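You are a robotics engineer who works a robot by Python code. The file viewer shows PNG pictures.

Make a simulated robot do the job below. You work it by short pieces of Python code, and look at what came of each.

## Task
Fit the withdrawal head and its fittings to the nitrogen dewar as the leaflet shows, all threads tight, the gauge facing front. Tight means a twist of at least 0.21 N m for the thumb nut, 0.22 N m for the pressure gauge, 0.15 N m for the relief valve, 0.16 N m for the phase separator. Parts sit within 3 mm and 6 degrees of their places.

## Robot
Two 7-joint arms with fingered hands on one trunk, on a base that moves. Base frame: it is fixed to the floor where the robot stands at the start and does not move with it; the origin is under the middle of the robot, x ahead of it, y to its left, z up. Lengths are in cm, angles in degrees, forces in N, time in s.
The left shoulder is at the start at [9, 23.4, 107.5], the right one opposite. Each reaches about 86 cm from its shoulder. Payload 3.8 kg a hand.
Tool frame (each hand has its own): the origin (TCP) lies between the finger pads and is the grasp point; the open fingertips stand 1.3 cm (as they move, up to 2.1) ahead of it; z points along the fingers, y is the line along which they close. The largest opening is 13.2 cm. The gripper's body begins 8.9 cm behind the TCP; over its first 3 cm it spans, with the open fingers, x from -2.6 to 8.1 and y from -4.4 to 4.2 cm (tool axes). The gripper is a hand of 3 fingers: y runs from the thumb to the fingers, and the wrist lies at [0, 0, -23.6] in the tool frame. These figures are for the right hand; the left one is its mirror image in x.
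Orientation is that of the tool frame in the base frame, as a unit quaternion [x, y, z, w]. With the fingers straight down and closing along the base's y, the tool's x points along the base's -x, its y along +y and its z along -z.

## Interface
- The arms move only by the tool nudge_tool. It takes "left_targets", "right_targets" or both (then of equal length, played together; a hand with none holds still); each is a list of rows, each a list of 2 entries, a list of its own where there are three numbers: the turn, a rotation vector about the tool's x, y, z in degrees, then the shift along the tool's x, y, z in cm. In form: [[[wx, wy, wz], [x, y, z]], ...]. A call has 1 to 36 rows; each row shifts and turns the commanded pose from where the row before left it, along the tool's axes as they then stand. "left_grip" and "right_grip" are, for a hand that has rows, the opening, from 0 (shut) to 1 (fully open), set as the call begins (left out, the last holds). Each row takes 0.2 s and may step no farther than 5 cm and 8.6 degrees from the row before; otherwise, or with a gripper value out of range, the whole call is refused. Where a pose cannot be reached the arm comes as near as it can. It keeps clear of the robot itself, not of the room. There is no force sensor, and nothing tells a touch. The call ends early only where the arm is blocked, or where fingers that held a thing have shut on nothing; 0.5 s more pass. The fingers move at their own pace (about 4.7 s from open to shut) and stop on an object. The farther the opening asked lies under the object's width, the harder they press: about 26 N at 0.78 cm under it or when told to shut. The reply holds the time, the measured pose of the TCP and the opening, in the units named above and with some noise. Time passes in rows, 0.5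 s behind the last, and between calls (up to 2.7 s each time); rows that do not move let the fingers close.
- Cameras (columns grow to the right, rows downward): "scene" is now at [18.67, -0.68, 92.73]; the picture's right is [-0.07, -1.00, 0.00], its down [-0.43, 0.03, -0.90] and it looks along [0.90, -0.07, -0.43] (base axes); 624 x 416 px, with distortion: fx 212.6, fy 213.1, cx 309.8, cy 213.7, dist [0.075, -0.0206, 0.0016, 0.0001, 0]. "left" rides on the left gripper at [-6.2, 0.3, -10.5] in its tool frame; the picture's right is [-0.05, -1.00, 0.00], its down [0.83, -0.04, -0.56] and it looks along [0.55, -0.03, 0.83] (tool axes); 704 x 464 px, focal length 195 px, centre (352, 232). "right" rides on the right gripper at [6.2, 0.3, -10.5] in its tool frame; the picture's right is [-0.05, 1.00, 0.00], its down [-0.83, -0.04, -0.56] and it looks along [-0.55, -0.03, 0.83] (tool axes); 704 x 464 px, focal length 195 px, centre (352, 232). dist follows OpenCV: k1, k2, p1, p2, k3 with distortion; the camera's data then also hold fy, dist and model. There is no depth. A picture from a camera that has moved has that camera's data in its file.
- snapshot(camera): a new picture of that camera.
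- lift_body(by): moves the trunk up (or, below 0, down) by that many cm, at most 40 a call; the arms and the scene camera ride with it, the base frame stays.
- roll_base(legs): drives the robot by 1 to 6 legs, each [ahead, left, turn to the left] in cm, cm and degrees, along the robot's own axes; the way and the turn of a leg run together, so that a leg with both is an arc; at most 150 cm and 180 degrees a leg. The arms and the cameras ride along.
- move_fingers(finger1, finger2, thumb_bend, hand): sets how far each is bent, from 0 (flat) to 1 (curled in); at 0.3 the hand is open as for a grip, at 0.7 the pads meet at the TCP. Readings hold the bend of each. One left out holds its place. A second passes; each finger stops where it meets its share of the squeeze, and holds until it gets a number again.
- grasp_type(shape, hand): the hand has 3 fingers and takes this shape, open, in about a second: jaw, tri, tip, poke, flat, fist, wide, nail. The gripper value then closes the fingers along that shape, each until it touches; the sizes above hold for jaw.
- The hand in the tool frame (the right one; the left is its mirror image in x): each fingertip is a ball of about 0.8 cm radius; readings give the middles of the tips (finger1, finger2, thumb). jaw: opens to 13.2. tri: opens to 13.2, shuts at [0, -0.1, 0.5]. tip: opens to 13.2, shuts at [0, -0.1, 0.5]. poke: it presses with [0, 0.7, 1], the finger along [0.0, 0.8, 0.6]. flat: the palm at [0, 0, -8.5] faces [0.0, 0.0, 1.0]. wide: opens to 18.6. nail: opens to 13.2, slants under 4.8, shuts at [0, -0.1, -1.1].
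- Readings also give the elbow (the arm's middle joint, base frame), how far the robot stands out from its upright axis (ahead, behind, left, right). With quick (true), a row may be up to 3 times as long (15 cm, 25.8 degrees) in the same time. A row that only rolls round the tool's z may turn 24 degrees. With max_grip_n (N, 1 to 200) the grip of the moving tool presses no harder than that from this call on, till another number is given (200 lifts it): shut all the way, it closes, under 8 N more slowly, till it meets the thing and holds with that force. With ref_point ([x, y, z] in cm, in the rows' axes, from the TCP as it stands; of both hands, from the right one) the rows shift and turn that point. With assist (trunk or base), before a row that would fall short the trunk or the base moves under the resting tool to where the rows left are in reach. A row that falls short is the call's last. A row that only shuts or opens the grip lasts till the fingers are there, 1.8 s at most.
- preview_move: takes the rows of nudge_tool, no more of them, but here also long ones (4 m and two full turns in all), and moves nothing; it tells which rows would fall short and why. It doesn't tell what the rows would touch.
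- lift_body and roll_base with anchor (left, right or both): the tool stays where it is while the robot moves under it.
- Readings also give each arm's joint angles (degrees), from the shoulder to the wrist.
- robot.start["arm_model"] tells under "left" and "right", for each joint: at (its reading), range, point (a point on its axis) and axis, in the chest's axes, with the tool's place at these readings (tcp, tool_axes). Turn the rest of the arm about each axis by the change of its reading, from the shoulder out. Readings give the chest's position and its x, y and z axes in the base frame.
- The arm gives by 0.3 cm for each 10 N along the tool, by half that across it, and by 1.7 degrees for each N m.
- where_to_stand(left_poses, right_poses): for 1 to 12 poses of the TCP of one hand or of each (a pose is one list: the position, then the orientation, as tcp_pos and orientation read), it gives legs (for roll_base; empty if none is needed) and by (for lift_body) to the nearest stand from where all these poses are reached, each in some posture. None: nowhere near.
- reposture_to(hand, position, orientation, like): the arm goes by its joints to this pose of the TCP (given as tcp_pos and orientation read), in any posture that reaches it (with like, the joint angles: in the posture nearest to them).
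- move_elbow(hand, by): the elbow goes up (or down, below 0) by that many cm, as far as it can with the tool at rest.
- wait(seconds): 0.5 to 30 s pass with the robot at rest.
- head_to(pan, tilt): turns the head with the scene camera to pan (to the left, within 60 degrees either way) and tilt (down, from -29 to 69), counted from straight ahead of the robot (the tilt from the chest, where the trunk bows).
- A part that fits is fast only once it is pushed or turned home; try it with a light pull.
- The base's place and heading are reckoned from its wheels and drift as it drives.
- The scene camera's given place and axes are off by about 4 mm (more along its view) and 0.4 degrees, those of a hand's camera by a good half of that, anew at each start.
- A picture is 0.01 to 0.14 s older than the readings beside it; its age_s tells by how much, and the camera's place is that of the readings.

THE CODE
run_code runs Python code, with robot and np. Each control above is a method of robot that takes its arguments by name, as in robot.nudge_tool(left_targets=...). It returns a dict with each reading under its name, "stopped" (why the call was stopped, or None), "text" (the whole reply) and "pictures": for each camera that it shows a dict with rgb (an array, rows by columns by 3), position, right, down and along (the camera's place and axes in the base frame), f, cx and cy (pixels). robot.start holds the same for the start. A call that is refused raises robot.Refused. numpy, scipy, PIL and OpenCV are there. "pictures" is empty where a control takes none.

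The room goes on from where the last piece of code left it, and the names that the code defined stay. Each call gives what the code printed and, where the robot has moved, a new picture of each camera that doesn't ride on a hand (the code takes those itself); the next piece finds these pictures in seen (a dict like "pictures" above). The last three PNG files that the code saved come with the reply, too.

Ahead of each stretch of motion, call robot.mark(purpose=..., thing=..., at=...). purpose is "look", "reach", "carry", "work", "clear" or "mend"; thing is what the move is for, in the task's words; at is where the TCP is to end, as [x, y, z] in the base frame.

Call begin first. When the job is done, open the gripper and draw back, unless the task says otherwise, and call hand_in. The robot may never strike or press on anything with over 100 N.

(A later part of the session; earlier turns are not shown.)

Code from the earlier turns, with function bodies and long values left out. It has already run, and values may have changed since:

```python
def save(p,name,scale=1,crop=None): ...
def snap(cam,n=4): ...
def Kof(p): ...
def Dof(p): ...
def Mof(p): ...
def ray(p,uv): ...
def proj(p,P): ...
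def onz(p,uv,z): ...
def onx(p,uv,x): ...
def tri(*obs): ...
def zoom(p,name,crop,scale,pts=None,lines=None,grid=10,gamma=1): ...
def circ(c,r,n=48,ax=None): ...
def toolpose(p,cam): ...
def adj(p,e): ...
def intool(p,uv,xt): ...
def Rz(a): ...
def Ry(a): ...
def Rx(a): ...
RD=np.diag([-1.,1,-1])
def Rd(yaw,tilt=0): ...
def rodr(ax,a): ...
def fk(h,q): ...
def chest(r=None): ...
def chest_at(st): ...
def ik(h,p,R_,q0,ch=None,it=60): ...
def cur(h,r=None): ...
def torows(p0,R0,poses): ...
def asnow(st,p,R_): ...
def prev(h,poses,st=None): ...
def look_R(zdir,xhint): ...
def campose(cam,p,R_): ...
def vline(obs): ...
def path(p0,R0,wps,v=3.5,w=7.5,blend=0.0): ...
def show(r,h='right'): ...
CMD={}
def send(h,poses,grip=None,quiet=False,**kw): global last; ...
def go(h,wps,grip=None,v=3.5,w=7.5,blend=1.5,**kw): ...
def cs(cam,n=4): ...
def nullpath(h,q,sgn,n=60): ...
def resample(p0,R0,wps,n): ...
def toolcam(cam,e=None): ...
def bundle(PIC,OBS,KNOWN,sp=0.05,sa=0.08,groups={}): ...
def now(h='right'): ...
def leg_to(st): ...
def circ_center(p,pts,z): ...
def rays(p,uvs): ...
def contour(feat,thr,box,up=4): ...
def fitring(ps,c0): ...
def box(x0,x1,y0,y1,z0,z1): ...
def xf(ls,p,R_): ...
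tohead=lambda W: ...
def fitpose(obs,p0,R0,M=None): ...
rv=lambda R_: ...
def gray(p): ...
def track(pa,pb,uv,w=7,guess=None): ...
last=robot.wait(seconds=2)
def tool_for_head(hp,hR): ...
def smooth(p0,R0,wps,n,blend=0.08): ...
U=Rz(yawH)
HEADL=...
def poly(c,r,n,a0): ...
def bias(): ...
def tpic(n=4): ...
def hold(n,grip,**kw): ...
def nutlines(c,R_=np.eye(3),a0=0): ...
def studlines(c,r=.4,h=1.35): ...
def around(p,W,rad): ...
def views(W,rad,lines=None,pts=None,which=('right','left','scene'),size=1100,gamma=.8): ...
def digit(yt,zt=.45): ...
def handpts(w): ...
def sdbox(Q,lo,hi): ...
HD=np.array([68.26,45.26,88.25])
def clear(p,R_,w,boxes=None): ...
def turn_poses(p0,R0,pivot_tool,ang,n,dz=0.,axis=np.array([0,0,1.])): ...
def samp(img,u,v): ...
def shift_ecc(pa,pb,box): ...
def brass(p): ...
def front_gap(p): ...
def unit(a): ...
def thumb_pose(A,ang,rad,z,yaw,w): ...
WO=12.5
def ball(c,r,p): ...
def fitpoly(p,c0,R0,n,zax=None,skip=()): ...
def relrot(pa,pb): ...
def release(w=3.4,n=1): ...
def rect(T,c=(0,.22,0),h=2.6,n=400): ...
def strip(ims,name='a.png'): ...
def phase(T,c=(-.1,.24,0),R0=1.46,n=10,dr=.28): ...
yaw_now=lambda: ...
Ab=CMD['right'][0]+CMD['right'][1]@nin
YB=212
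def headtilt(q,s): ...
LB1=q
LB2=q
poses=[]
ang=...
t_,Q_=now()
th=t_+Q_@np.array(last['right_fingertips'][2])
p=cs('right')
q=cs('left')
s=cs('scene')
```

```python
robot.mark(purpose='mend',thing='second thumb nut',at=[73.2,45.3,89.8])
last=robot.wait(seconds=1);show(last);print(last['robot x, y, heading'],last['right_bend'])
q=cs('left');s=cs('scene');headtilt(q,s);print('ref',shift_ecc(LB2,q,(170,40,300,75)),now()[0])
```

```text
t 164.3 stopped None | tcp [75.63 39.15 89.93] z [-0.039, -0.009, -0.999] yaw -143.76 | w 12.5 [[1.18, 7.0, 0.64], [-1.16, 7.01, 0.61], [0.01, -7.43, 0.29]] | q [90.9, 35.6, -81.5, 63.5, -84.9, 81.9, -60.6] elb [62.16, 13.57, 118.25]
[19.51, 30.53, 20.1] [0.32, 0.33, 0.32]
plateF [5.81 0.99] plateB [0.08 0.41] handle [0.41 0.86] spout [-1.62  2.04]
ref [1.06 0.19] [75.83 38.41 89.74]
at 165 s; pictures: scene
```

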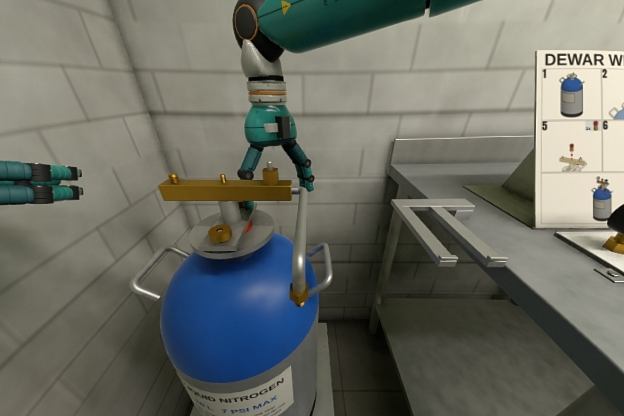

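```python
last=robot.wait(seconds=1.5);show(last);print(last['robot x, y, heading'],last['chest position'])
q=cs('left');s=cs('scene');headtilt(q,s);print('ref',shift_ecc(LB2,q,(170,40,300,75)),now()[0])
t_,Q_=now();th=t_+Q_@np.array(last['right_fingertips'][2]);print(th)
p=cs('right');zoom(p,'a.png',(140,140,340,320),6,gamma=.7,grid=20,lines=[ball(th,.85,p)]+nutlines([73.25,45.08,89.82]))
zoom(q,'b.png',(0,20,290,230),5,gamma=.8)
```

```text
t 166.8 stopped None | tcp [76.05 37.9  89.61] z [-0.034, -0.024, -0.999] yaw -143.28 | w 12.43 [[1.18, 7.0, 0.64], [-1.16, 7.01, 0.61], [0.02, -7.01, 0.51]] | q [90.7, 36.3, -81.9, 63.7, -85.4, 82.2, -61.3] elb [61.86, 12.91, 118.15]
[19.52, 30.53, 20.1] [17.83, 29.89, 118.16]
plateF [ 4.32 -0.71] plateB [0.2 0.3] handle [ 1.04 -0.17] spout [-3.7   2.09]
ref [ 1.34 -0.33] [76.23 38.03 89.42]
[72.04 43.65 88.9 ]
at 167 s; pictures: scene, a.png, b.png
```

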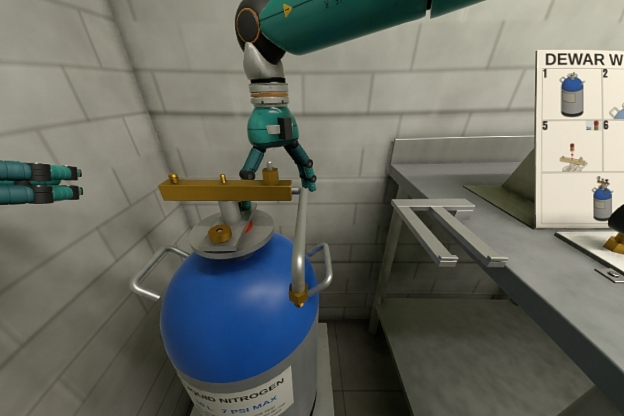

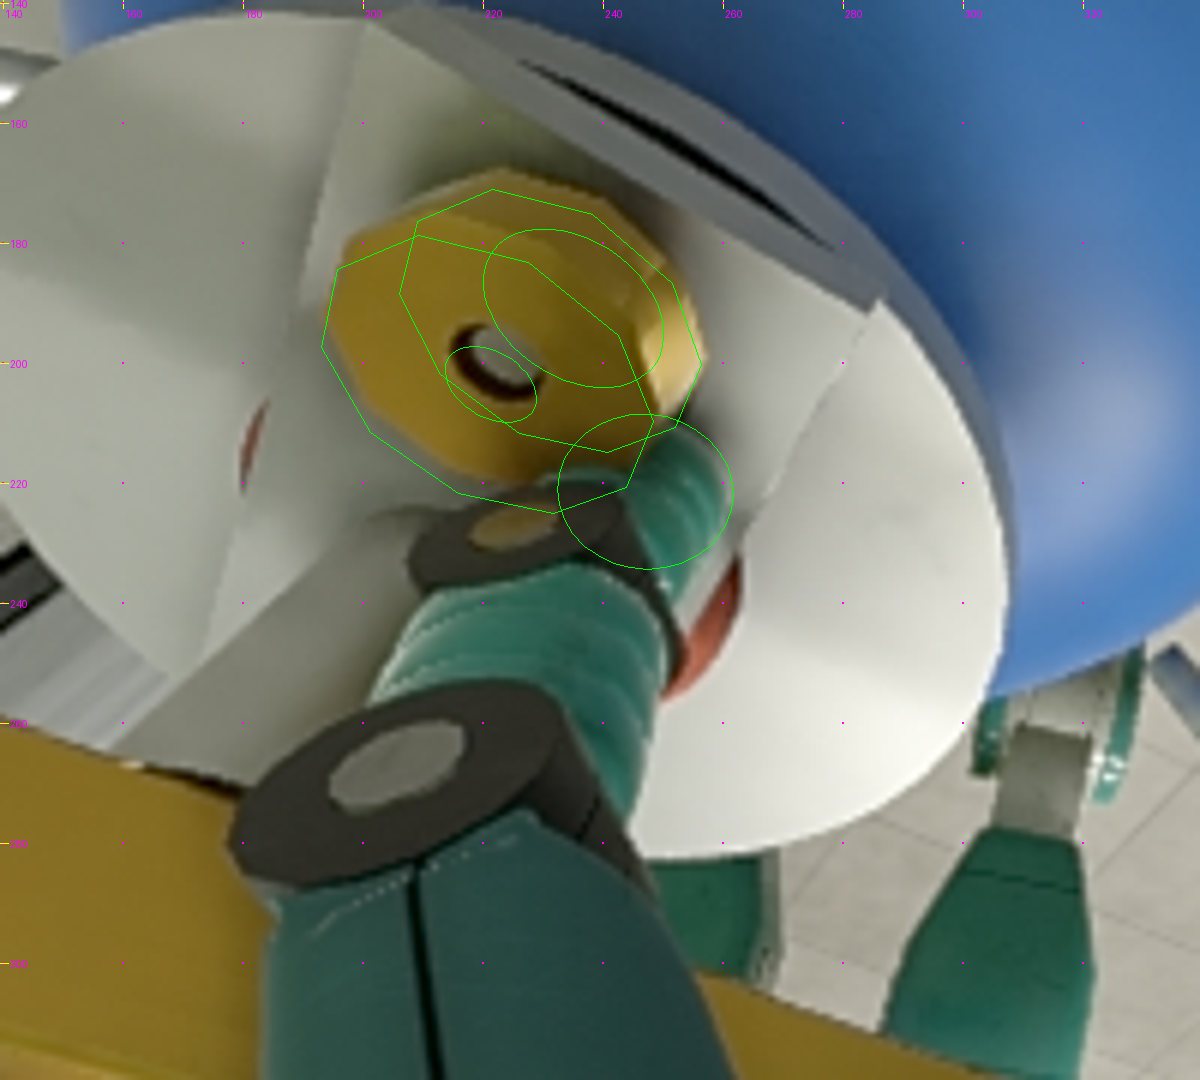

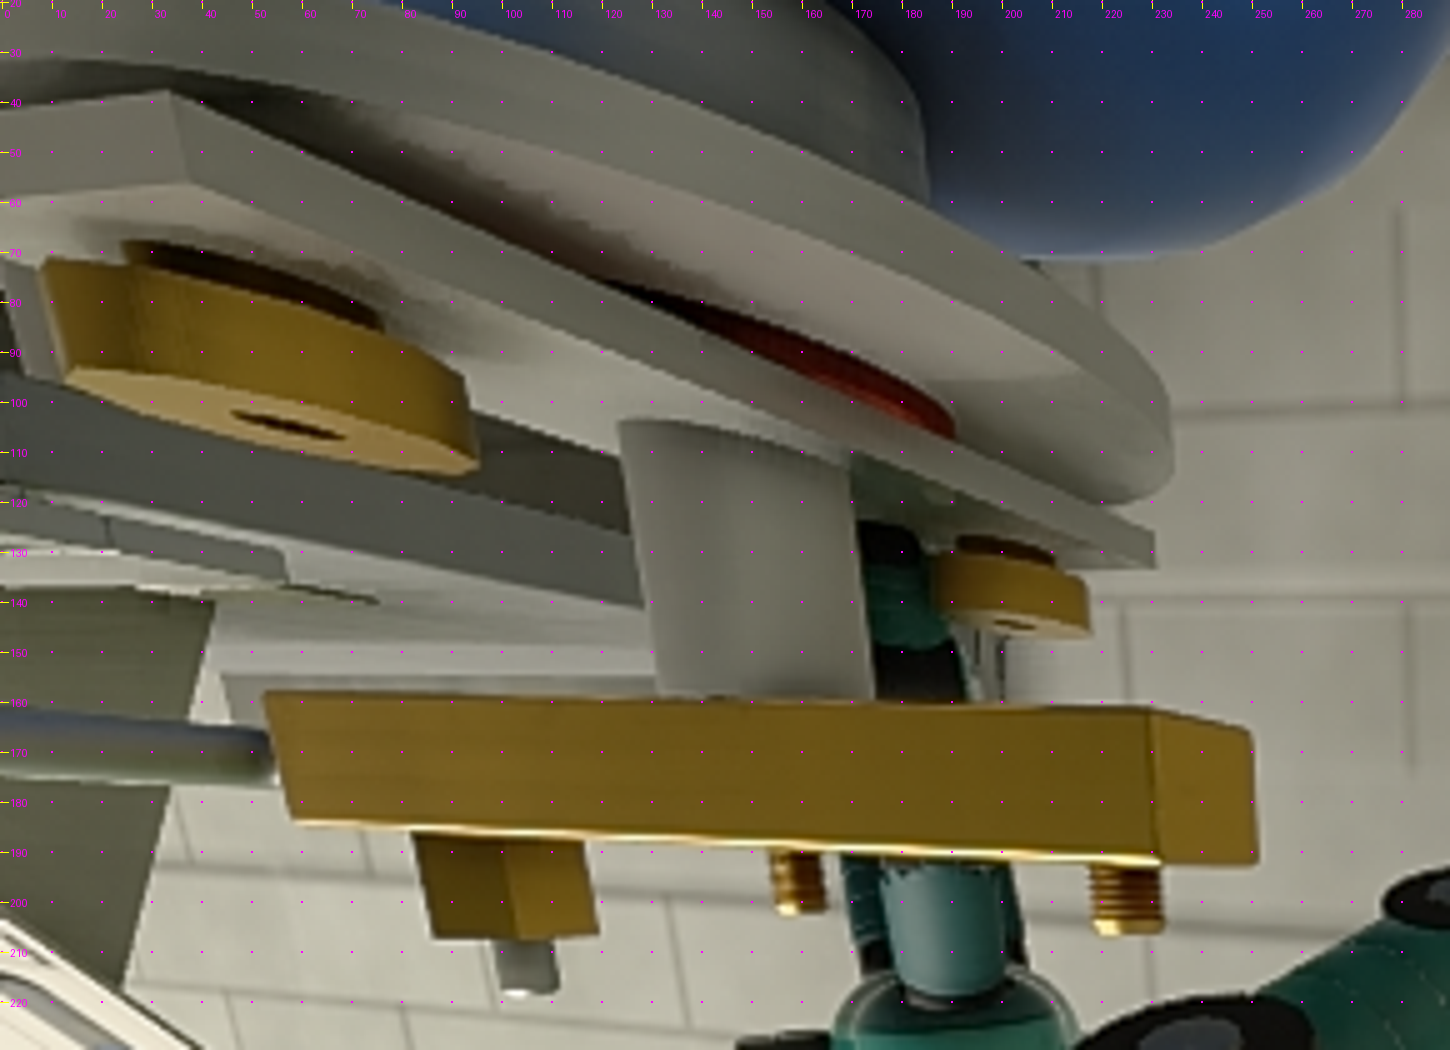

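```python
t_,Q_=now();CMD['right']=((t_+cur('right')[0])/2,Q_)
ph=phase(p,(73.3,45.1,89.82));print(ph)
nb=np.array([73.33,45.12,89.82])
yb=ph[0]+36*np.floor((206-ph[0])/36);print('yaw',yb)
if yb<188: yb=204
Rb=Rd(yb);tb=nb-Rb@[-.05,.25,0];c1=CMD['right'][0]
poses=[(c1+.3*unit(240)+[0,0,.6],Q_),(c1+.3*unit(260)+[0,0,1.5],Q_),(c1+[0,0,2.3],Q_)]
poses+=resample(*poses[-1],[(tb+[0,0,1.9],Rb)],11)
print([round(clear(pp,RR,max(3.7,WO-2.8*(.2*i+.3))),1) for i,(pp,RR) in enumerate(poses)])
robot.mark(purpose='work',thing='second thumb nut',at=tb.round(1).tolist())
send('right',poses,grip=3.7/13.2)
```

```text
(np.float64(-3.9), array([73.52, 45.07]), np.float64(1.45), np.float64(0.023))
yaw 176.1
[np.float64(1.5), np.float64(1.7), np.float64(1.9), np.float64(1.8), np.float64(1.7), np.float64(1.6), np.float64(1.4), np.float64(1.3), np.float64(1.3), np.float64(1.2), np.float64(1.0), np.float64(0.9), np.float64(0.8), np.float64(0.7)]
t 170.8 stopped None | tcp [73.51 46.08 91.81] z [0.006, 0.009, -1.0] yaw -157.15 | w 3.74 [[1.22, 2.57, 0.51], [-1.25, 2.57, 0.47], [-0.02, -2.73, 0.43]] | q [95.1, 27.1, -81.2, 59.1, -85.9, 82.0, -42.0] elb [60.88, 18.81, 119.23]
   err [0.24 0.71 0.09] [ 0.54 -0.35 -1.16]
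at 171 s; pictures: scene
```

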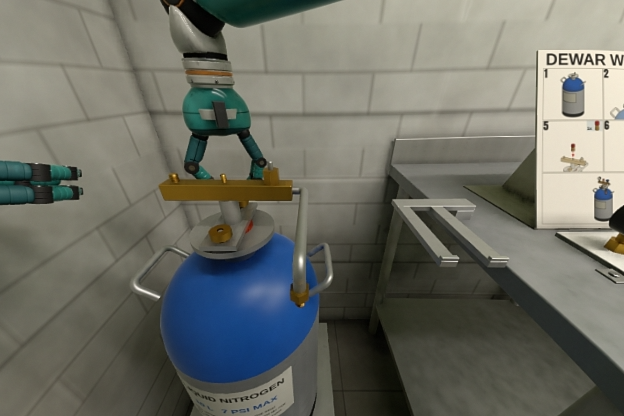

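```python
t_,Q_=now();print(t_-CMD['right'][0],rv(Q_@CMD['right'][1].T))
T=tpic();h=t_[2]-89.82;ph=phase(T,(0,.25,h));print(ph,h);strip([rect(T,(-.05,.25,h))])
```

```text
[0.33 0.58 0.15] [ 0.57 -0.31 -1.06]
(np.float64(-1.5), array([-0.11,  0.27]), np.float64(1.47), np.float64(0.022)) 2.0466218939999976
at 171 s; pictures: a.png
```

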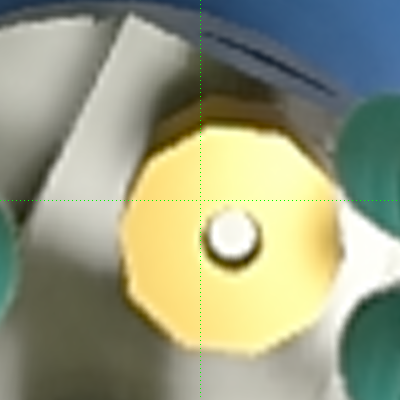

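```python
ph=phase(T,(-.53,.65,h));print(ph)
CMD['right']=((t_+cur('right')[0])/2,Q_)
nb=CMD['right'][0]+Q_@np.r_[ph[1],h];print(nb)
Rb=Rd(200);piv=np.array([-.05,.24,0]);tb=nb-Rb@piv
send('right',[(tb+[0,0,1.3],Rb),(tb+[0,0,.5],Rb),(tb,Rb)],quiet=True)
hold(1,0,max_grip_n=16)
Ta=tpic(3);print(phase(Ta))
send('right',turn_poses(*CMD['right'],piv,-14,3))
Tb=tpic(3);print(phase(Tb));strip([rect(Ta),rect(Tb)])
```

```text
(np.float64(-10.2), array([-0.58,  0.68]), np.float64(1.46), np.float64(0.02))
[73.3  45.18 89.78]
t 173.3 stopped None | tcp [73.26 45.35 89.86] z [0.0, -0.002, -1.0] yaw -160.08 | w 2.39 [[1.19, 1.73, 0.46], [-1.26, 1.85, 0.54], [0.08, -1.95, 0.32]] | q [93.3, 27.2, -82.2, 60.1, -86.7, 80.6, -38.5] elb [61.39, 18.49, 117.94]
   err [-0.01 -0.07  0.08] [-0.11 -0.02 -0.08]
(np.float64(-13.2), array([-0.08,  0.21]), np.float64(1.48), np.float64(0.029))
t 174.8 stopped None | tcp [73.31 45.34 89.87] z [0.002, -0.004, -1.0] yaw -174.16 | w 2.35 [[1.19, 1.73, 0.46], [-1.26, 1.85, 0.54], [0.08, -1.95, 0.32]] | q [93.5, 27.1, -82.4, 59.8, -86.6, 80.7, -24.5] elb [60.95, 18.63, 117.89]
   err [-0.02 -0.09  0.09] [-0.22 -0.13 -0.16]
(np.float64(-15.7), array([-0.08,  0.2 ]), np.float64(1.48), np.float64(0.027))
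at 175 s; pictures: scene, a.png
```

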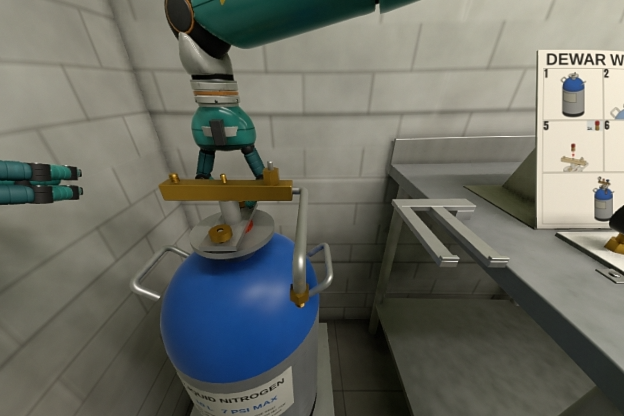

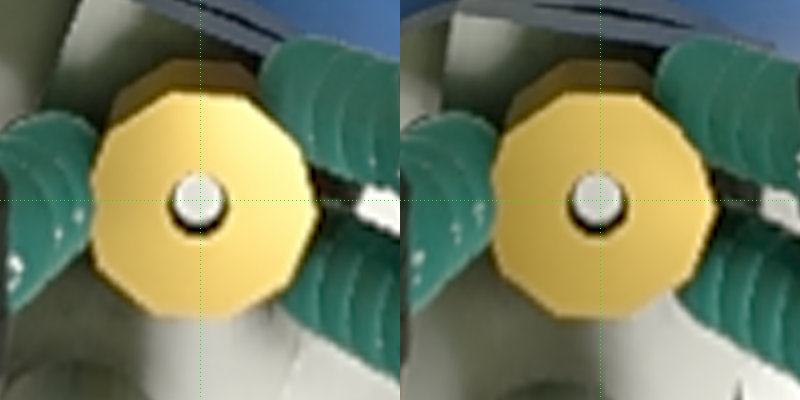

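```python
send('right',turn_poses(*CMD['right'],piv,-24,3))
Tc=tpic(3);print(phase(Tc))
release();Td=tpic(3);print(phase(Td));strip([rect(Tb),rect(Tc),rect(Td)])
q=cs('left');s=cs('scene');headtilt(q,s)
```

```text
t 175.8 stopped None | tcp [73.33 45.38 89.91] z [-0.001, -0.006, -1.0] yaw -198.19 | w 2.35 [[1.19, 1.73, 0.46], [-1.26, 1.85, 0.54], [0.08, -1.95, 0.32]] | q [93.6, 26.9, -82.7, 59.1, -86.1, 80.8, -1.1] elb [60.92, 18.55, 118.28]
   err [-0.09 -0.01  0.13] [-0.34  0.05 -0.19]
(np.float64(-16.7), array([-0.07,  0.21]), np.float64(1.47), np.float64(0.024))
spring-back (array([-0.01,  0.02,  0.14]), [0.036, -0.004, 0.077], 73, np.float64(0.094)) twist ~ -0.05
(np.float64(-17.6), array([0.01, 0.21]), np.float64(1.45), np.float64(0.025))
plateF [2.6  1.35] plateB [ 4.36 10.53] handle [-0.04  1.52] spout [-2.95  2.13]
at 177 s; pictures: scene, a.png
```

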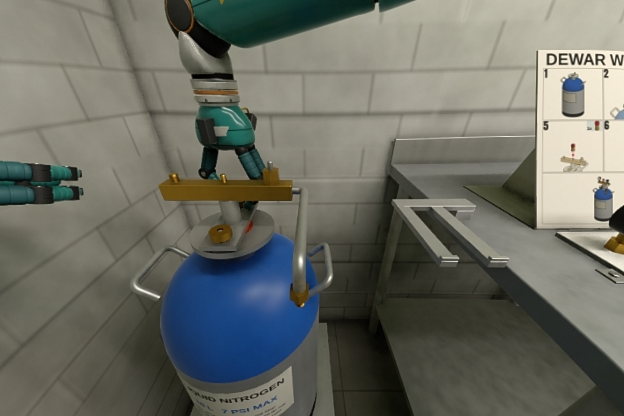

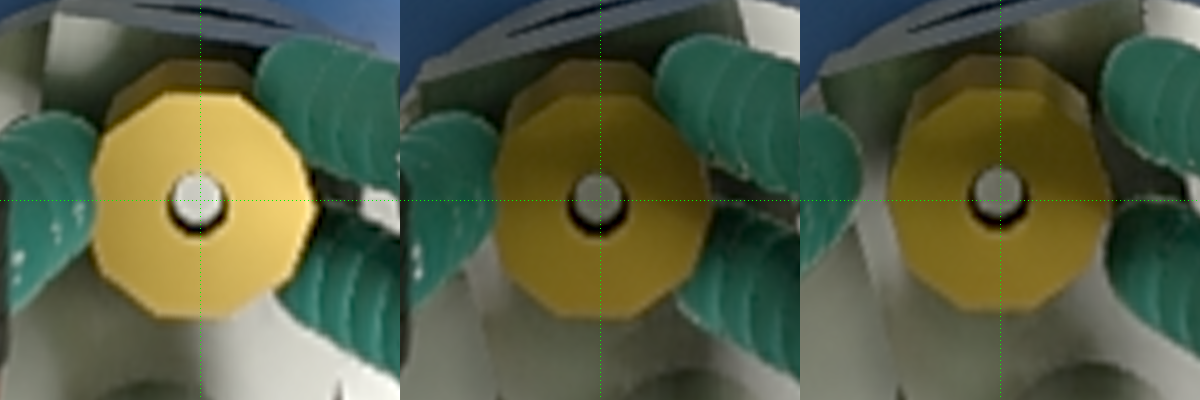

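```python
def ratchet(y0,y1,nmax,piv):
    ims=[]
    for k in range(nmax):
        send('right',turn_poses(*CMD['right'],piv,y0-yaw_now(),2),quick=True,quiet=True)
        hold(1,0,quiet=True);Ta=tpic(3);p0=phase(Ta)
        r=send('right',turn_poses(*CMD['right'],piv,y1-y0,4),quick=True)
        Tb=tpic(3);p1=phase(Tb);ims+=[rect(Ta,n=250),rect(Tb,n=250)];lag=(p0[0]-p1[0]+4)%36-4;print(p0,p1,'lag',round(lag,1))
        if lag>5 or r['stopped'] or np.linalg.norm(p0[1]-p1[1])>.15: break
        release()
    strip(ims)
ratchet(207,162,3,piv)
q=cs('left');s=cs('scene');headtilt(q,s);zoom(q,'b.png',(0,20,290,230),5,gamma=.8)
```

```text
t 180.4 stopped None | tcp [73.25 45.39 89.82] z [-0.0, -0.002, -1.0] yaw -198.06 | w 2.19 [[1.27, 1.8, 0.4], [-1.25, 1.91, 0.52], [0.01, -1.76, 0.44]] | q [93.5, 27.2, -82.3, 59.8, -86.5, 80.7, -0.9] elb [60.8, 18.62, 118.16]
   err [-0.17 -0.    0.04] [-0.11  0.02 -0.06]
(np.float64(-8.0), array([0.03, 0.19]), np.float64(1.46), np.float64(0.031)) (np.float64(-14.0), array([0.05, 0.2 ]), np.float64(1.45), np.float64(0.022)) lag 6.0
plateF [2.03 0.96] plateB [-0.83 -0.02] handle [-0.12  0.85] spout [-3.19  2.09]
at 180 s; pictures: scene, a.png, b.png
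```

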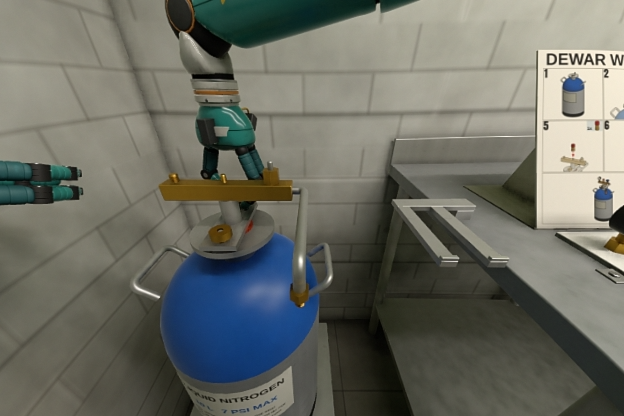

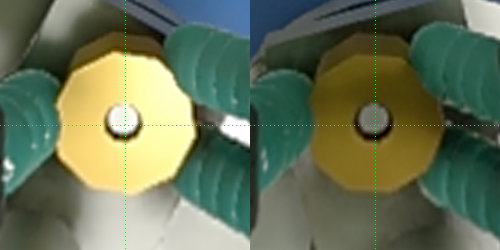

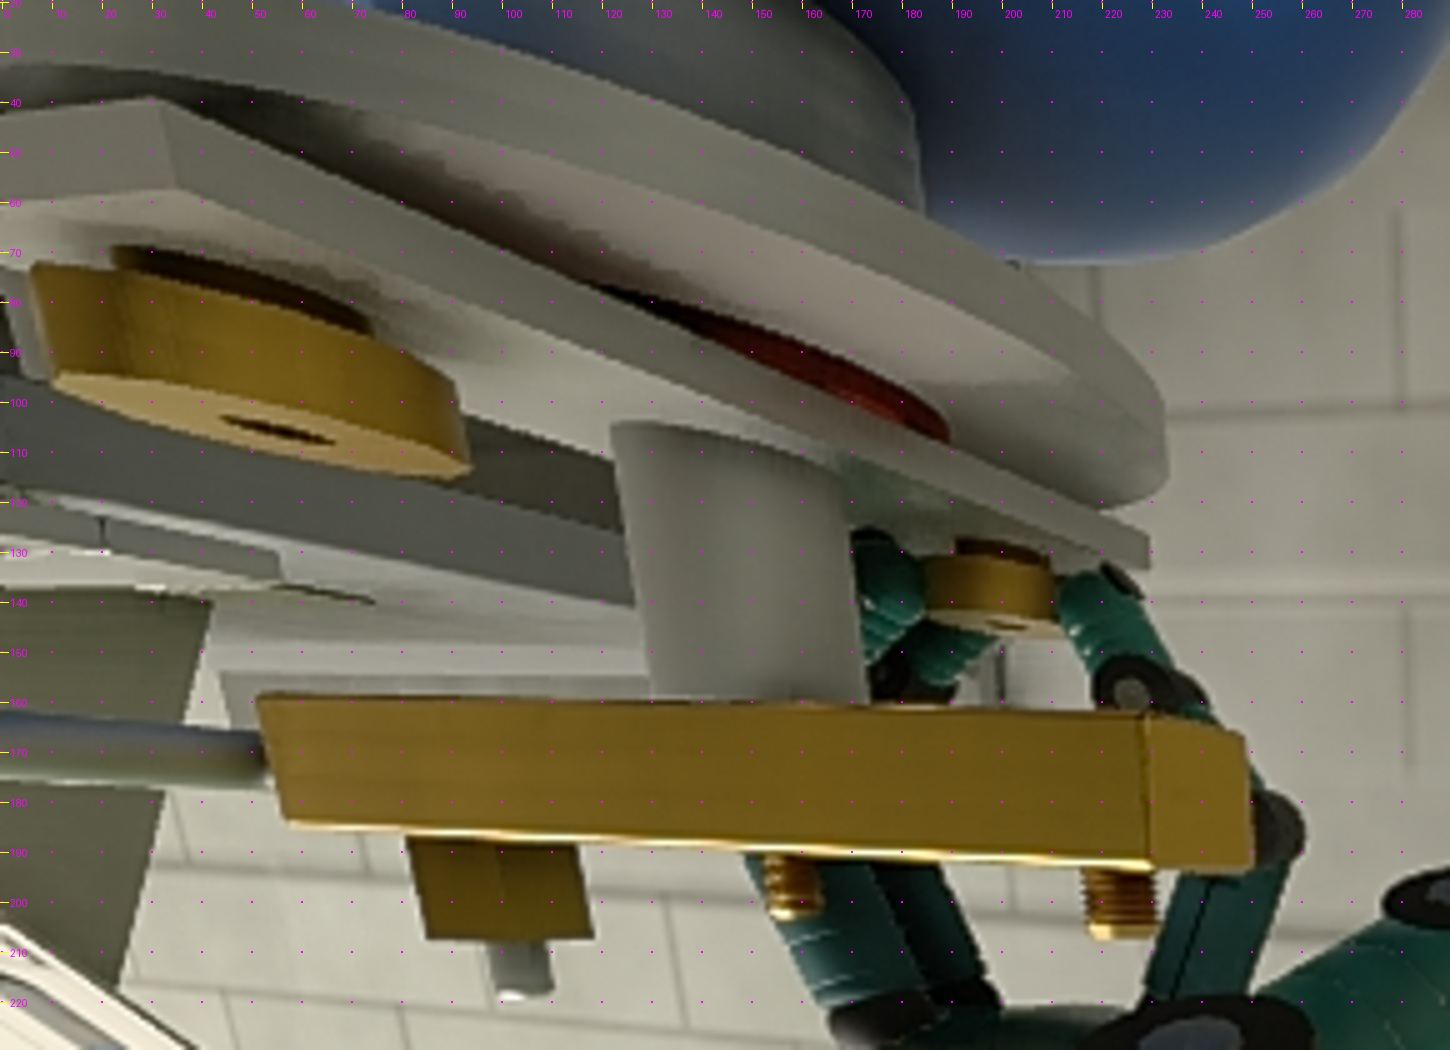

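```python
release()
send('right',turn_poses(*CMD['right'],piv,207-yaw_now(),2),quick=True,quiet=True)
hold(1,0);Ta=tpic(3);print(phase(Ta));ims=[rect(Ta,n=350)]
for k in range(2):
    send('right',turn_poses(*CMD['right'],piv,-15,2));Tb=tpic(3);print(phase(Tb));ims.append(rect(Tb,n=350))
    if (phase(Ta)[0]-phase(Tb)[0]+4)%36-4>8: break
strip(ims)
```

```text
spring-back (array([ 0.02, -0.05,  0.03]), [-0.011, -0.004, -0.262], 70, np.float64(0.102)) twist ~ 0.15
t 184.3 stopped None | tcp [73.21 45.49 89.71] z [-0.001, -0.002, -1.0] yaw -153.29 | w 2.27 [[1.13, 1.99, 0.42], [-1.14, 2.02, 0.5], [0.03, -1.67, 0.33]] | q [93.1, 27.0, -81.7, 60.0, -87.1, 81.0, -45.3] elb [61.08, 18.63, 117.86]
   err [-0.03  0.07 -0.07] [-0.14  0.08 -0.29]
(np.float64(-5.2), array([-0.08,  0.29]), np.float64(1.47), np.float64(0.03))
t 185.2 stopped None | tcp [73.27 45.5  89.72] z [0.002, 0.0, -1.0] yaw -168.29 | w 2.23 [[1.26, 1.79, 0.57], [-1.14, 2.02, 0.5], [-0.03, -1.75, 0.38]] | q [93.2, 26.9, -81.9, 59.7, -87.0, 80.9, -30.5] elb [61.1, 18.88, 117.81]
   err [-0.03  0.07 -0.06] [ 0.01 -0.11 -0.29]
(np.float64(-11.6), array([-0.06,  0.29]), np.float64(1.47), np.float64(0.029))
t 186.0 stopped None | tcp [73.41 45.46 89.69] z [0.002, -0.004, -1.0] yaw -183.09 | w 2.27 [[1.18, 1.77, 0.43], [-1.16, 1.94, 0.5], [0.12, -1.77, 0.29]] | q [93.3, 26.9, -82.0, 59.5, -86.9, 80.9, -15.8] elb [61.02, 18.62, 117.95]
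   err [ 0.05  0.04 -0.09] [-0.23 -0.11 -0.09]
(np.float64(-12.0), array([-0.08,  0.28]), np.float64(1.46), np.float64(0.025))
at 186 s; pictures: scene, a.png
```

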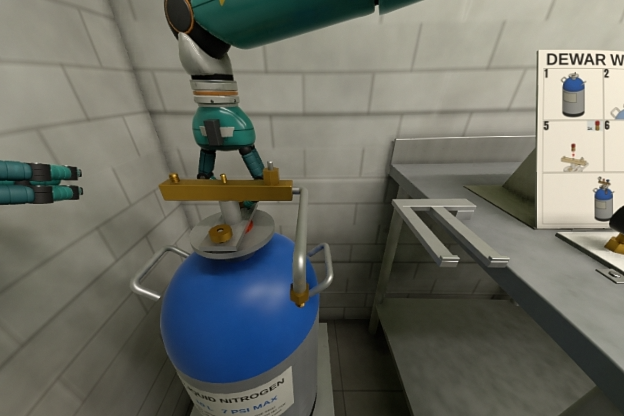

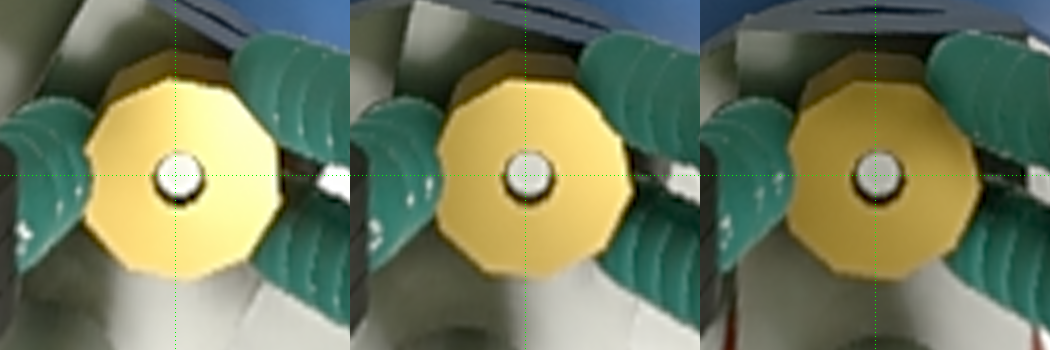

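```python
send('right',turn_poses(*CMD['right'],piv,-15,2));Tb=tpic(3);print(phase(Tb))
release();print(phase(tpic(3)))
```

```text
t 186.7 stopped None | tcp [73.37 45.41 89.84] z [0.002, -0.002, -1.0] yaw -197.72 | w 2.27 [[1.18, 1.77, 0.43], [-1.16, 1.94, 0.5], [0.12, -1.77, 0.29]] | q [93.4, 26.9, -82.2, 59.5, -86.8, 80.8, -1.3] elb [60.94, 18.62, 117.72]
   err [-0.05  0.02  0.06] [-0.13 -0.1   0.28]
(np.float64(-14.2), array([-0.07,  0.27]), np.float64(1.47), np.float64(0.024))
spring-back (array([ 0.03, -0.15,  0.04]), [0.005, 0.071, -0.509], 64, np.float64(0.141)) twist ~ 0.3
(np.float64(-15.9), array([-0.07,  0.2 ]), np.float64(1.47), np.float64(0.022))
at 188 s; pictures: scene
```

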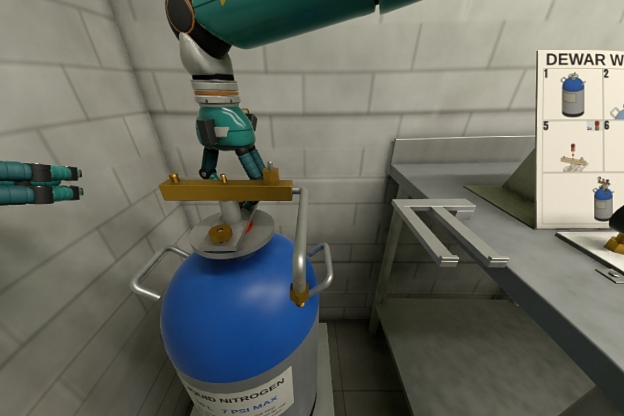

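```python
send('right',turn_poses(*CMD['right'],piv,200-yaw_now(),2),quick=True,quiet=True)
hold(1,0,quiet=True);print(phase(tpic(3)))
send('right',turn_poses(*CMD['right'],piv,-23,3));print(phase(tpic(3)))
release(3.6);print(phase(tpic(3)))
q=cs('left');s=cs('scene');headtilt(q,s)
```

```text
(np.float64(-13.1), array([0.02, 0.2 ]), np.float64(1.47), np.float64(0.029))
t 191.0 stopped None | tcp [73.07 45.4  89.79] z [-0.002, -0.004, -1.0] yaw -183.09 | w 2.1 [[1.09, 1.81, 0.52], [-1.28, 1.74, 0.52], [0.02, -1.93, 0.41]] | q [93.2, 27.0, -81.8, 59.9, -86.9, 81.1, -15.7] elb [60.95, 18.57, 118.22]
   err [-0.29 -0.02  0.01] [-0.23  0.12 -0.09]
(np.float64(12.8), array([0.11, 0.19]), np.float64(1.45), np.float64(0.022))
spring-back (array([ 0.13, -0.06,  0.06]), [0.029, -0.054, -0.386], 72, np.float64(0.154)) twist ~ 0.23
(np.float64(10.9), array([0.01, 0.19]), np.float64(1.45), np.float64(0.026))
plateF [2.56 1.6 ] plateB [1.  7.3] handle [-0.05  1.52] spout [-2.98  1.67]
at 192 s; pictures: scene
```

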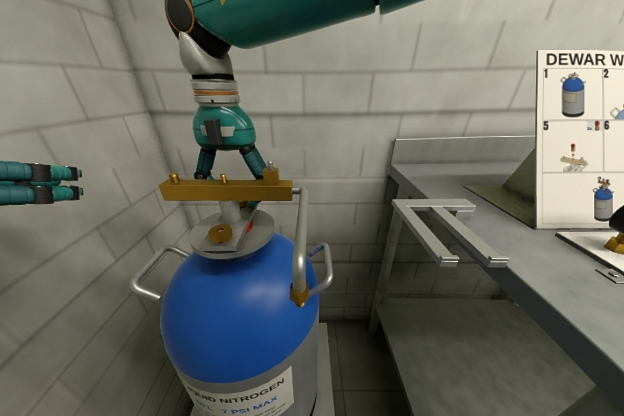

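```python
send('right',turn_poses(*CMD['right'],piv,202-yaw_now(),2),quick=True,quiet=True)
hold(1,0,quiet=True,max_grip_n=20);print(phase(tpic(3)))
send('right',turn_poses(*CMD['right'],piv,-32,4));print(phase(tpic(3)))
release(3.6);print(phase(tpic(3)))
q=cs('left');s=cs('scene');headtilt(q,s)
```

```text
(np.float64(-0.4), array([-0.05,  0.2 ]), np.float64(1.47), np.float64(0.028))
t 195.5 stopped None | tcp [73.54 45.4  89.79] z [0.002, -0.002, -1.0] yaw -189.76 | w 1.9 [[1.25, 1.77, 0.52], [-1.17, 1.71, 0.49], [-0.04, -1.89, 0.39]] | q [93.2, 26.9, -81.8, 59.3, -87.0, 81.1, -9.3] elb [61.11, 18.66, 118.21]
   err [ 0.15 -0.01  0.01] [-0.12 -0.1   0.24]
(np.float64(-13.1), array([-0.15,  0.22]), np.float64(1.46), np.float64(0.023))
spring-back (array([-0.09, -0.05,  0.11]), [0.016, 0.154, -0.629], 53, np.float64(0.22)) twist ~ 0.37
(np.float64(-14.0), array([0.06, 0.23]), np.float64(1.45), np.float64(0.024))
plateF [2.66 1.85] plateB [3.95 9.14] handle [-0.04  1.53] spout [-3.21  1.7 ]
at 197 s; pictures: scene
```

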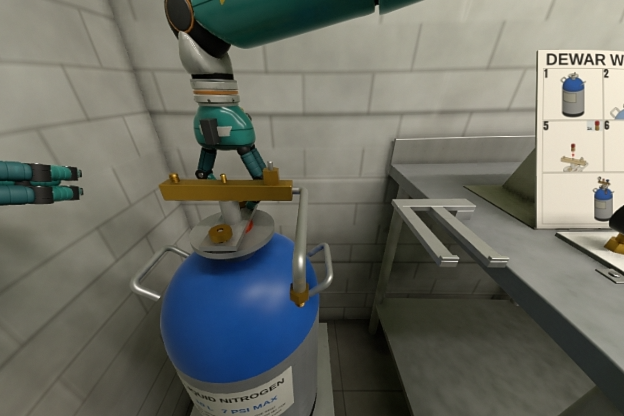

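```python
nf=np.array([63.33,45.5,89.78]);Rf=Rd(195);tf=nf-Rf@piv
robot.mark(purpose='reach',thing='front thumb nut',at=tf.round(1).tolist())
c1=CMD['right'][0]
poses=path(*CMD['right'],[(c1+[.4,0,8.8],Rd(178)),(tf+[-.6,0,8.8],Rd(185)),(tf+[0,0,1.6],Rd(193))],v=3,blend=.8)
print([round(clear(pp,RR,3.6),1) for pp,RR in poses])
send('right',poses)
t_,Q_=now();T=tpic();h=t_[2]-89.8;ph=phase(T,(-.05,.25,h));print(ph,h);strip([rect(T,(-.05,.25,h))])
```

```text
[np.float64(1.3), np.float64(1.7), np.float64(2.3), np.float64(2.7), np.float64(2.0), np.float64(1.8), np.float64(2.1), np.float64(2.4), np.float64(1.6), np.float64(0.8), np.float64(0.5)]
t 199.3 stopped None | tcp [63.31 45.75 91.39] z [0.0, -0.004, -1.0] yaw -167.26 | w 3.49 [[1.2, 2.61, 0.52], [-1.21, 2.57, 0.52], [0.03, -2.74, 0.38]] | q [95.1, 31.7, -82.3, 85.2, -87.9, 80.7, -10.2] elb [61.61, 16.44, 119.68]
   err [-0.01  0.01  0.01] [-0.23 -0.03 -0.26]
(np.float64(16.4), array([-0.02,  0.35]), np.float64(1.45), np.float64(0.022)) 1.5083286893000007
at 199 s; pictures: scene, a.png
```

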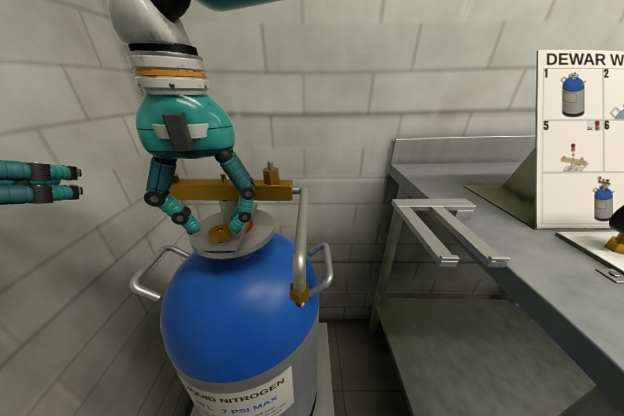

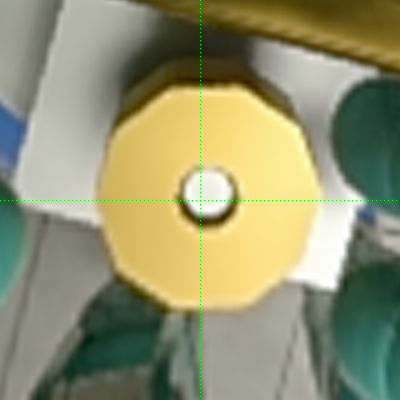

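```python
robot.mark(purpose='work',thing='front thumb nut',at=tf.round(1).tolist())
tf=tf+Rf@[0.02,.1,0]
send('right',[(tf+[0,0,.7],Rd(194)),(tf,Rf)],quiet=True)
hold(1,0,quiet=True);p0=phase(tpic(3));print(p0)
send('right',turn_poses(*CMD['right'],piv,-22,3));p1=phase(tpic(3));print(p1)
lag=(p0[0]-p1[0]+4)%36-4;print('lag',lag)
if lag<13:
    send('right',turn_poses(*CMD['right'],piv,-21,3));print(phase(tpic(3)))
release(3.5);print(phase(tpic(3)))
```

```text
(np.float64(-17.4), array([-0.03,  0.23]), np.float64(1.48), np.float64(0.03))
t 202.7 stopped None | tcp [63.57 45.59 89.74] z [-0.0, -0.006, -1.0] yaw -187.34 | w 2.17 [[1.24, 1.49, 0.49], [-1.19, 2.0, 0.4], [0.03, -1.86, 0.25]] | q [93.7, 31.4, -83.1, 84.6, -89.3, 79.6, 9.3] elb [61.68, 16.53, 118.97]
   err [ 0.12 -0.05 -0.04] [-0.34  0.02 -0.34]
(np.float64(-1.4), array([-0.3,  0.2]), np.float64(1.46), np.float64(0.021))
lag 20.0
spring-back (array([-0.53,  0.24, -0.03]), [-0.023, 0.015, -0.08], 34, np.float64(0.328)) twist ~ 0.05
(np.float64(-2.6), array([0.01, 0.19]), np.float64(1.46), np.float64(0.026))
at 204 s; pictures: scene
```

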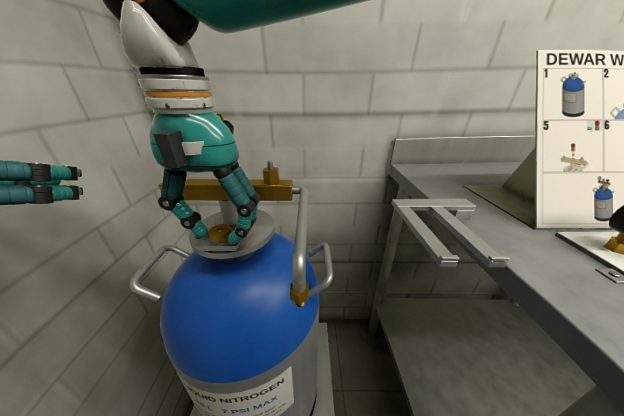

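```python
import inspect
print(now('right'),CMD['right'],yaw_now())
```

```text
(array([63.34, 45.66, 89.81]), array([[ 0.99, -0.12, -0.  ],
       [-0.12, -0.99, -0.  ],
       [-0.  ,  0.  , -1.  ]])) (array([63.45, 45.64, 89.78]), array([[ 0.99, -0.12,  0.  ],
       [-0.12, -0.99,  0.  ],
       [ 0.  ,  0.  , -1.  ]])) 173.0
at 204 s; pictures: none, as the robot has not moved
```

```python
V=views(np.array([63.3,45.4,89.5]),6)
print(phase(tpic(3)))
```

```text
(np.float64(-2.6), array([0.01, 0.19]), np.float64(1.46), np.float64(0.026))
at 204 s; pictures: a.png, b.png, c.png
```

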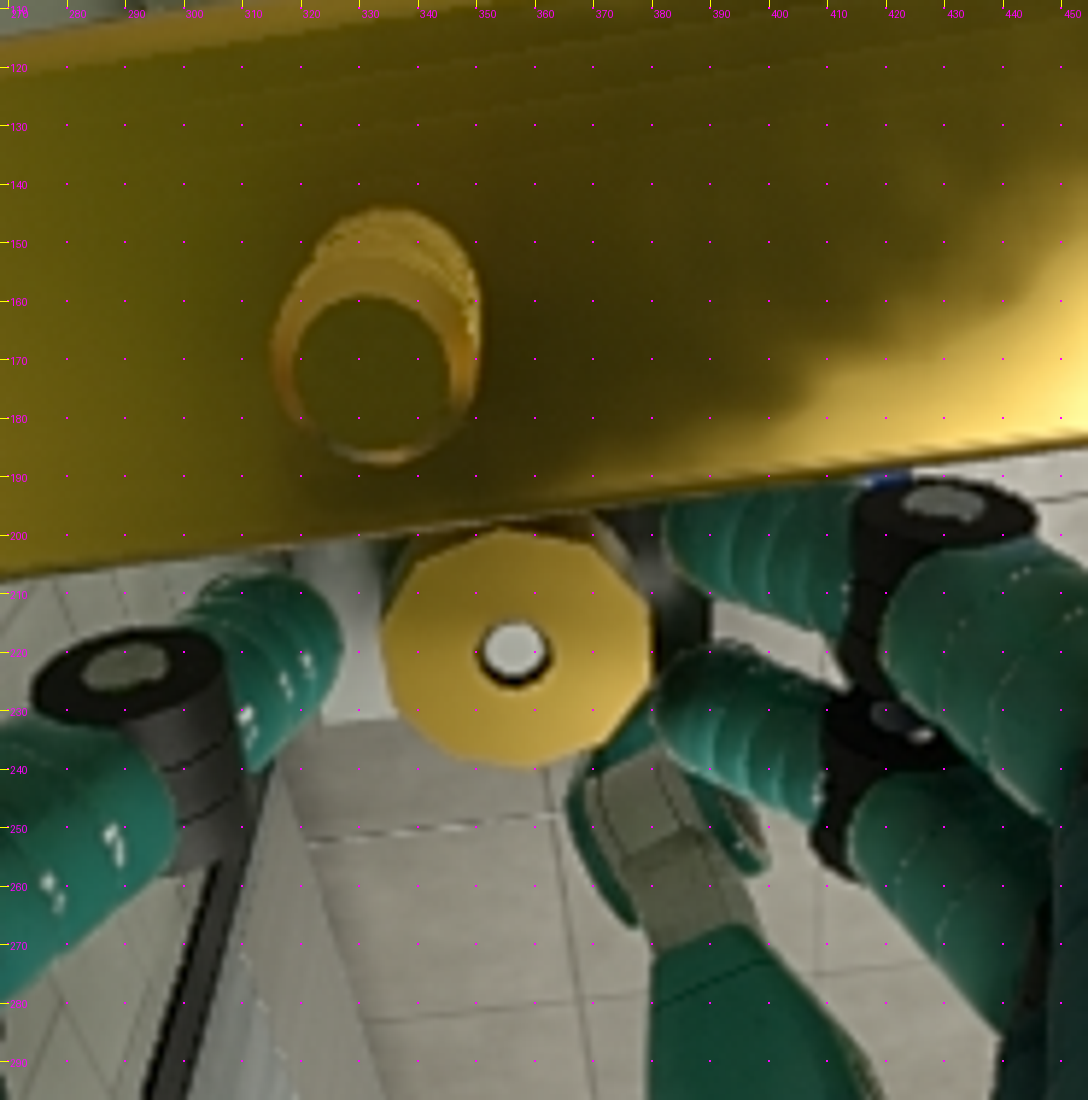

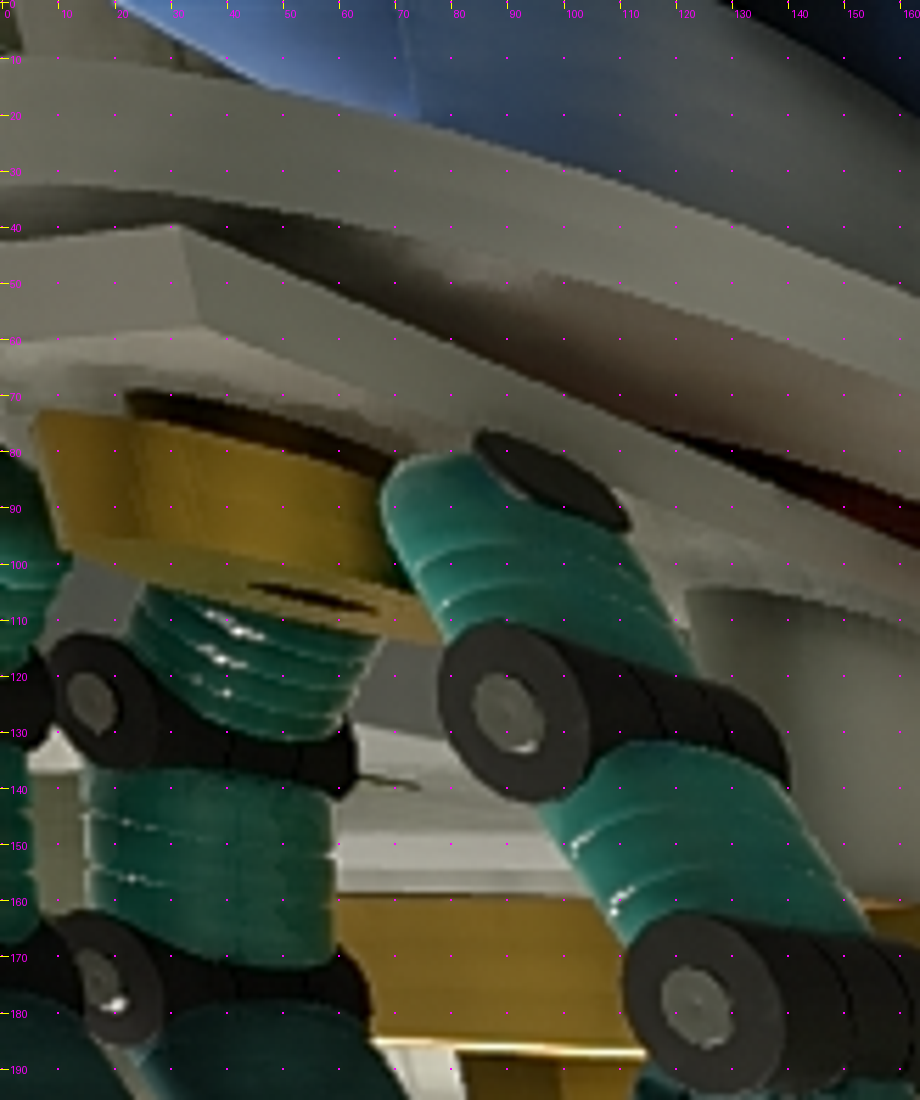

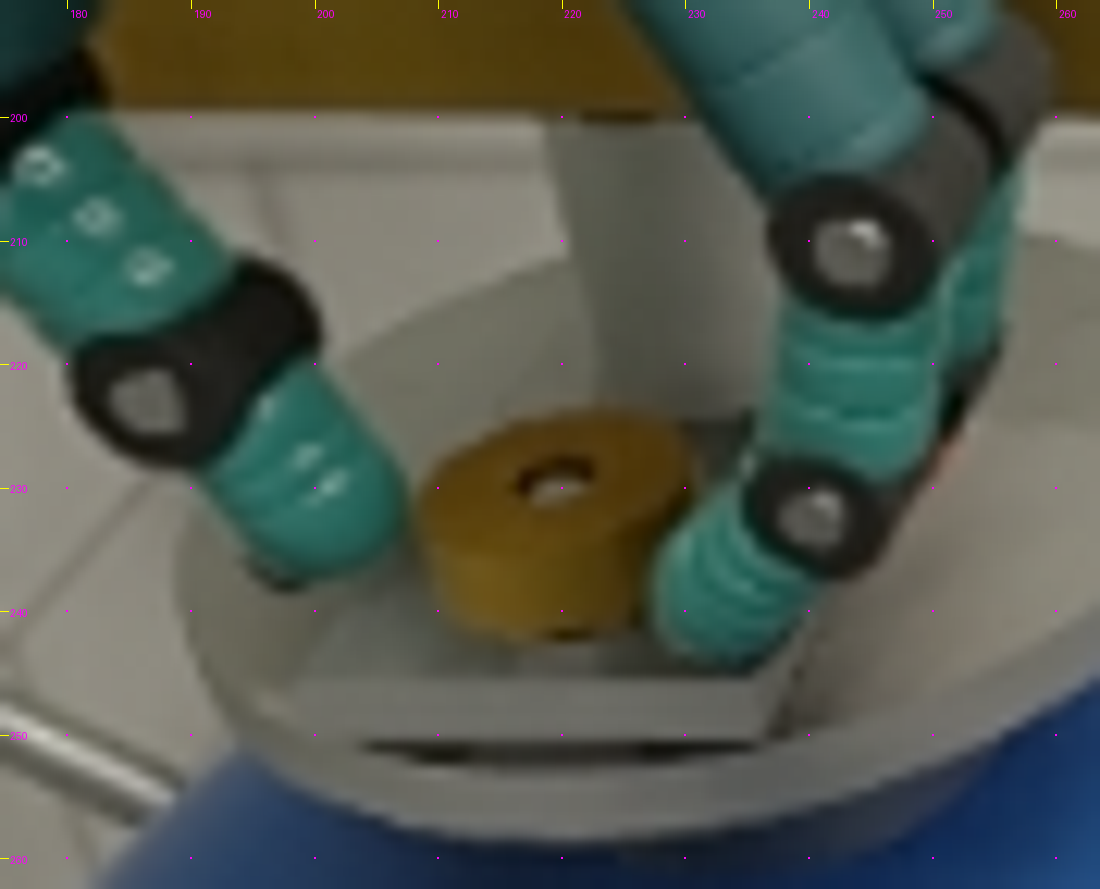

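```python
robot.mark(purpose="work",thing="front thumb nut",at=[63.4,45.6,89.8])
hold(1,0,max_grip_n=22);Ta=tpic(3);p0=phase(Ta)
r=send('right',turn_poses(*CMD['right'],piv,-22,3),quick=True)
Tb=tpic(3);p1=phase(Tb);print(p0,p1)
strip([rect(Ta),rect(Tb)])
print(r['text'])
```

```text
t 205.4 stopped None | tcp [63.35 45.64 89.74] z [-0.002, -0.006, -1.0] yaw -187.45 | w 2.17 [[1.15, 1.68, 0.58], [-1.2, 1.92, 0.56], [0.07, -1.77, 0.25]] | q [93.7, 31.3, -83.1, 84.7, -89.2, 79.6, 9.6] elb [61.68, 16.53, 118.97]
   err [-0.1  -0.   -0.04] [-0.34  0.14 -0.45]
t 206.3 stopped None | tcp [63.61 45.69 89.82] z [-0.002, -0.008, -1.0] yaw -209.07 | w 2.2 [[1.21, 1.6, 0.35], [-1.2, 1.92, 0.56], [0.07, -1.77, 0.25]] | q [93.7, 31.4, -83.0, 84.5, -89.1, 79.7, 30.9] elb [61.68, 16.53, 118.97]
   err [0.07 0.1  0.04] [-0.44  0.11 -0.07]
(np.float64(-2.8), array([-0.06,  0.21]), np.float64(1.46), np.float64(0.027)) (np.float64(17.1), array([-0.19,  0.23]), np.float64(1.45), np.float64(0.023))
t: 206.3
left_tcp_pos: [65.8, 64.57, 96.24]
left_orientation: [0.824, -0.1, 0.553, 0.066]
left_gripper_width: 1.64
left_shape: jaw
left_bend: [0.66, 0.66, 0.65]
left_fingertips: [[-1.21, 1.54, 0.47], [1.2, 1.51, 0.53], [0.0, -1.73, 0.39]]
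left_joint angles: [23.0, 16.5, 3.4, 115.6, 42.1, -64.8, -108.3]
left_elbow: [20.43, 65.36, 88.67]
right_tcp_pos: [63.61, 45.69, 89.82]
right_orientation: [0.968, -0.251, 0.0, 0.004]
right_gripper_width: 2.2
right_shape: jaw
right_bend: [0.66, 0.64, 0.64]
right_fingertips: [[1.21, 1.6, 0.35], [-1.2, 1.92, 0.56], [0.07, -1.77, 0.25]]
right_joint angles: [93.7, 31.4, -83.0, 84.5, -89.1, 79.7, 30.9]
right_elbow: [61.68, 16.53, 118.97]
right joints allow a turn about the tool's z of: [140.0, -200.0]
trunk travel left (down, up): [-47.8, 0.3]
robot x, y, heading: [19.53, 30.53, 20.1]
stands out: [58.0, 28.0, 38.5, 34.4]
chest position: [17.9, 30.08, 118.06]
chest axes: [[0.9306, 0.3383, -0.1395], [-0.3416, 0.9398, 0.0001], [0.1312, 0.0476, 0.9902]]
head pan, tilt: [-22.1, 29.9]
at 206 s; pictures: scene, a.png
```

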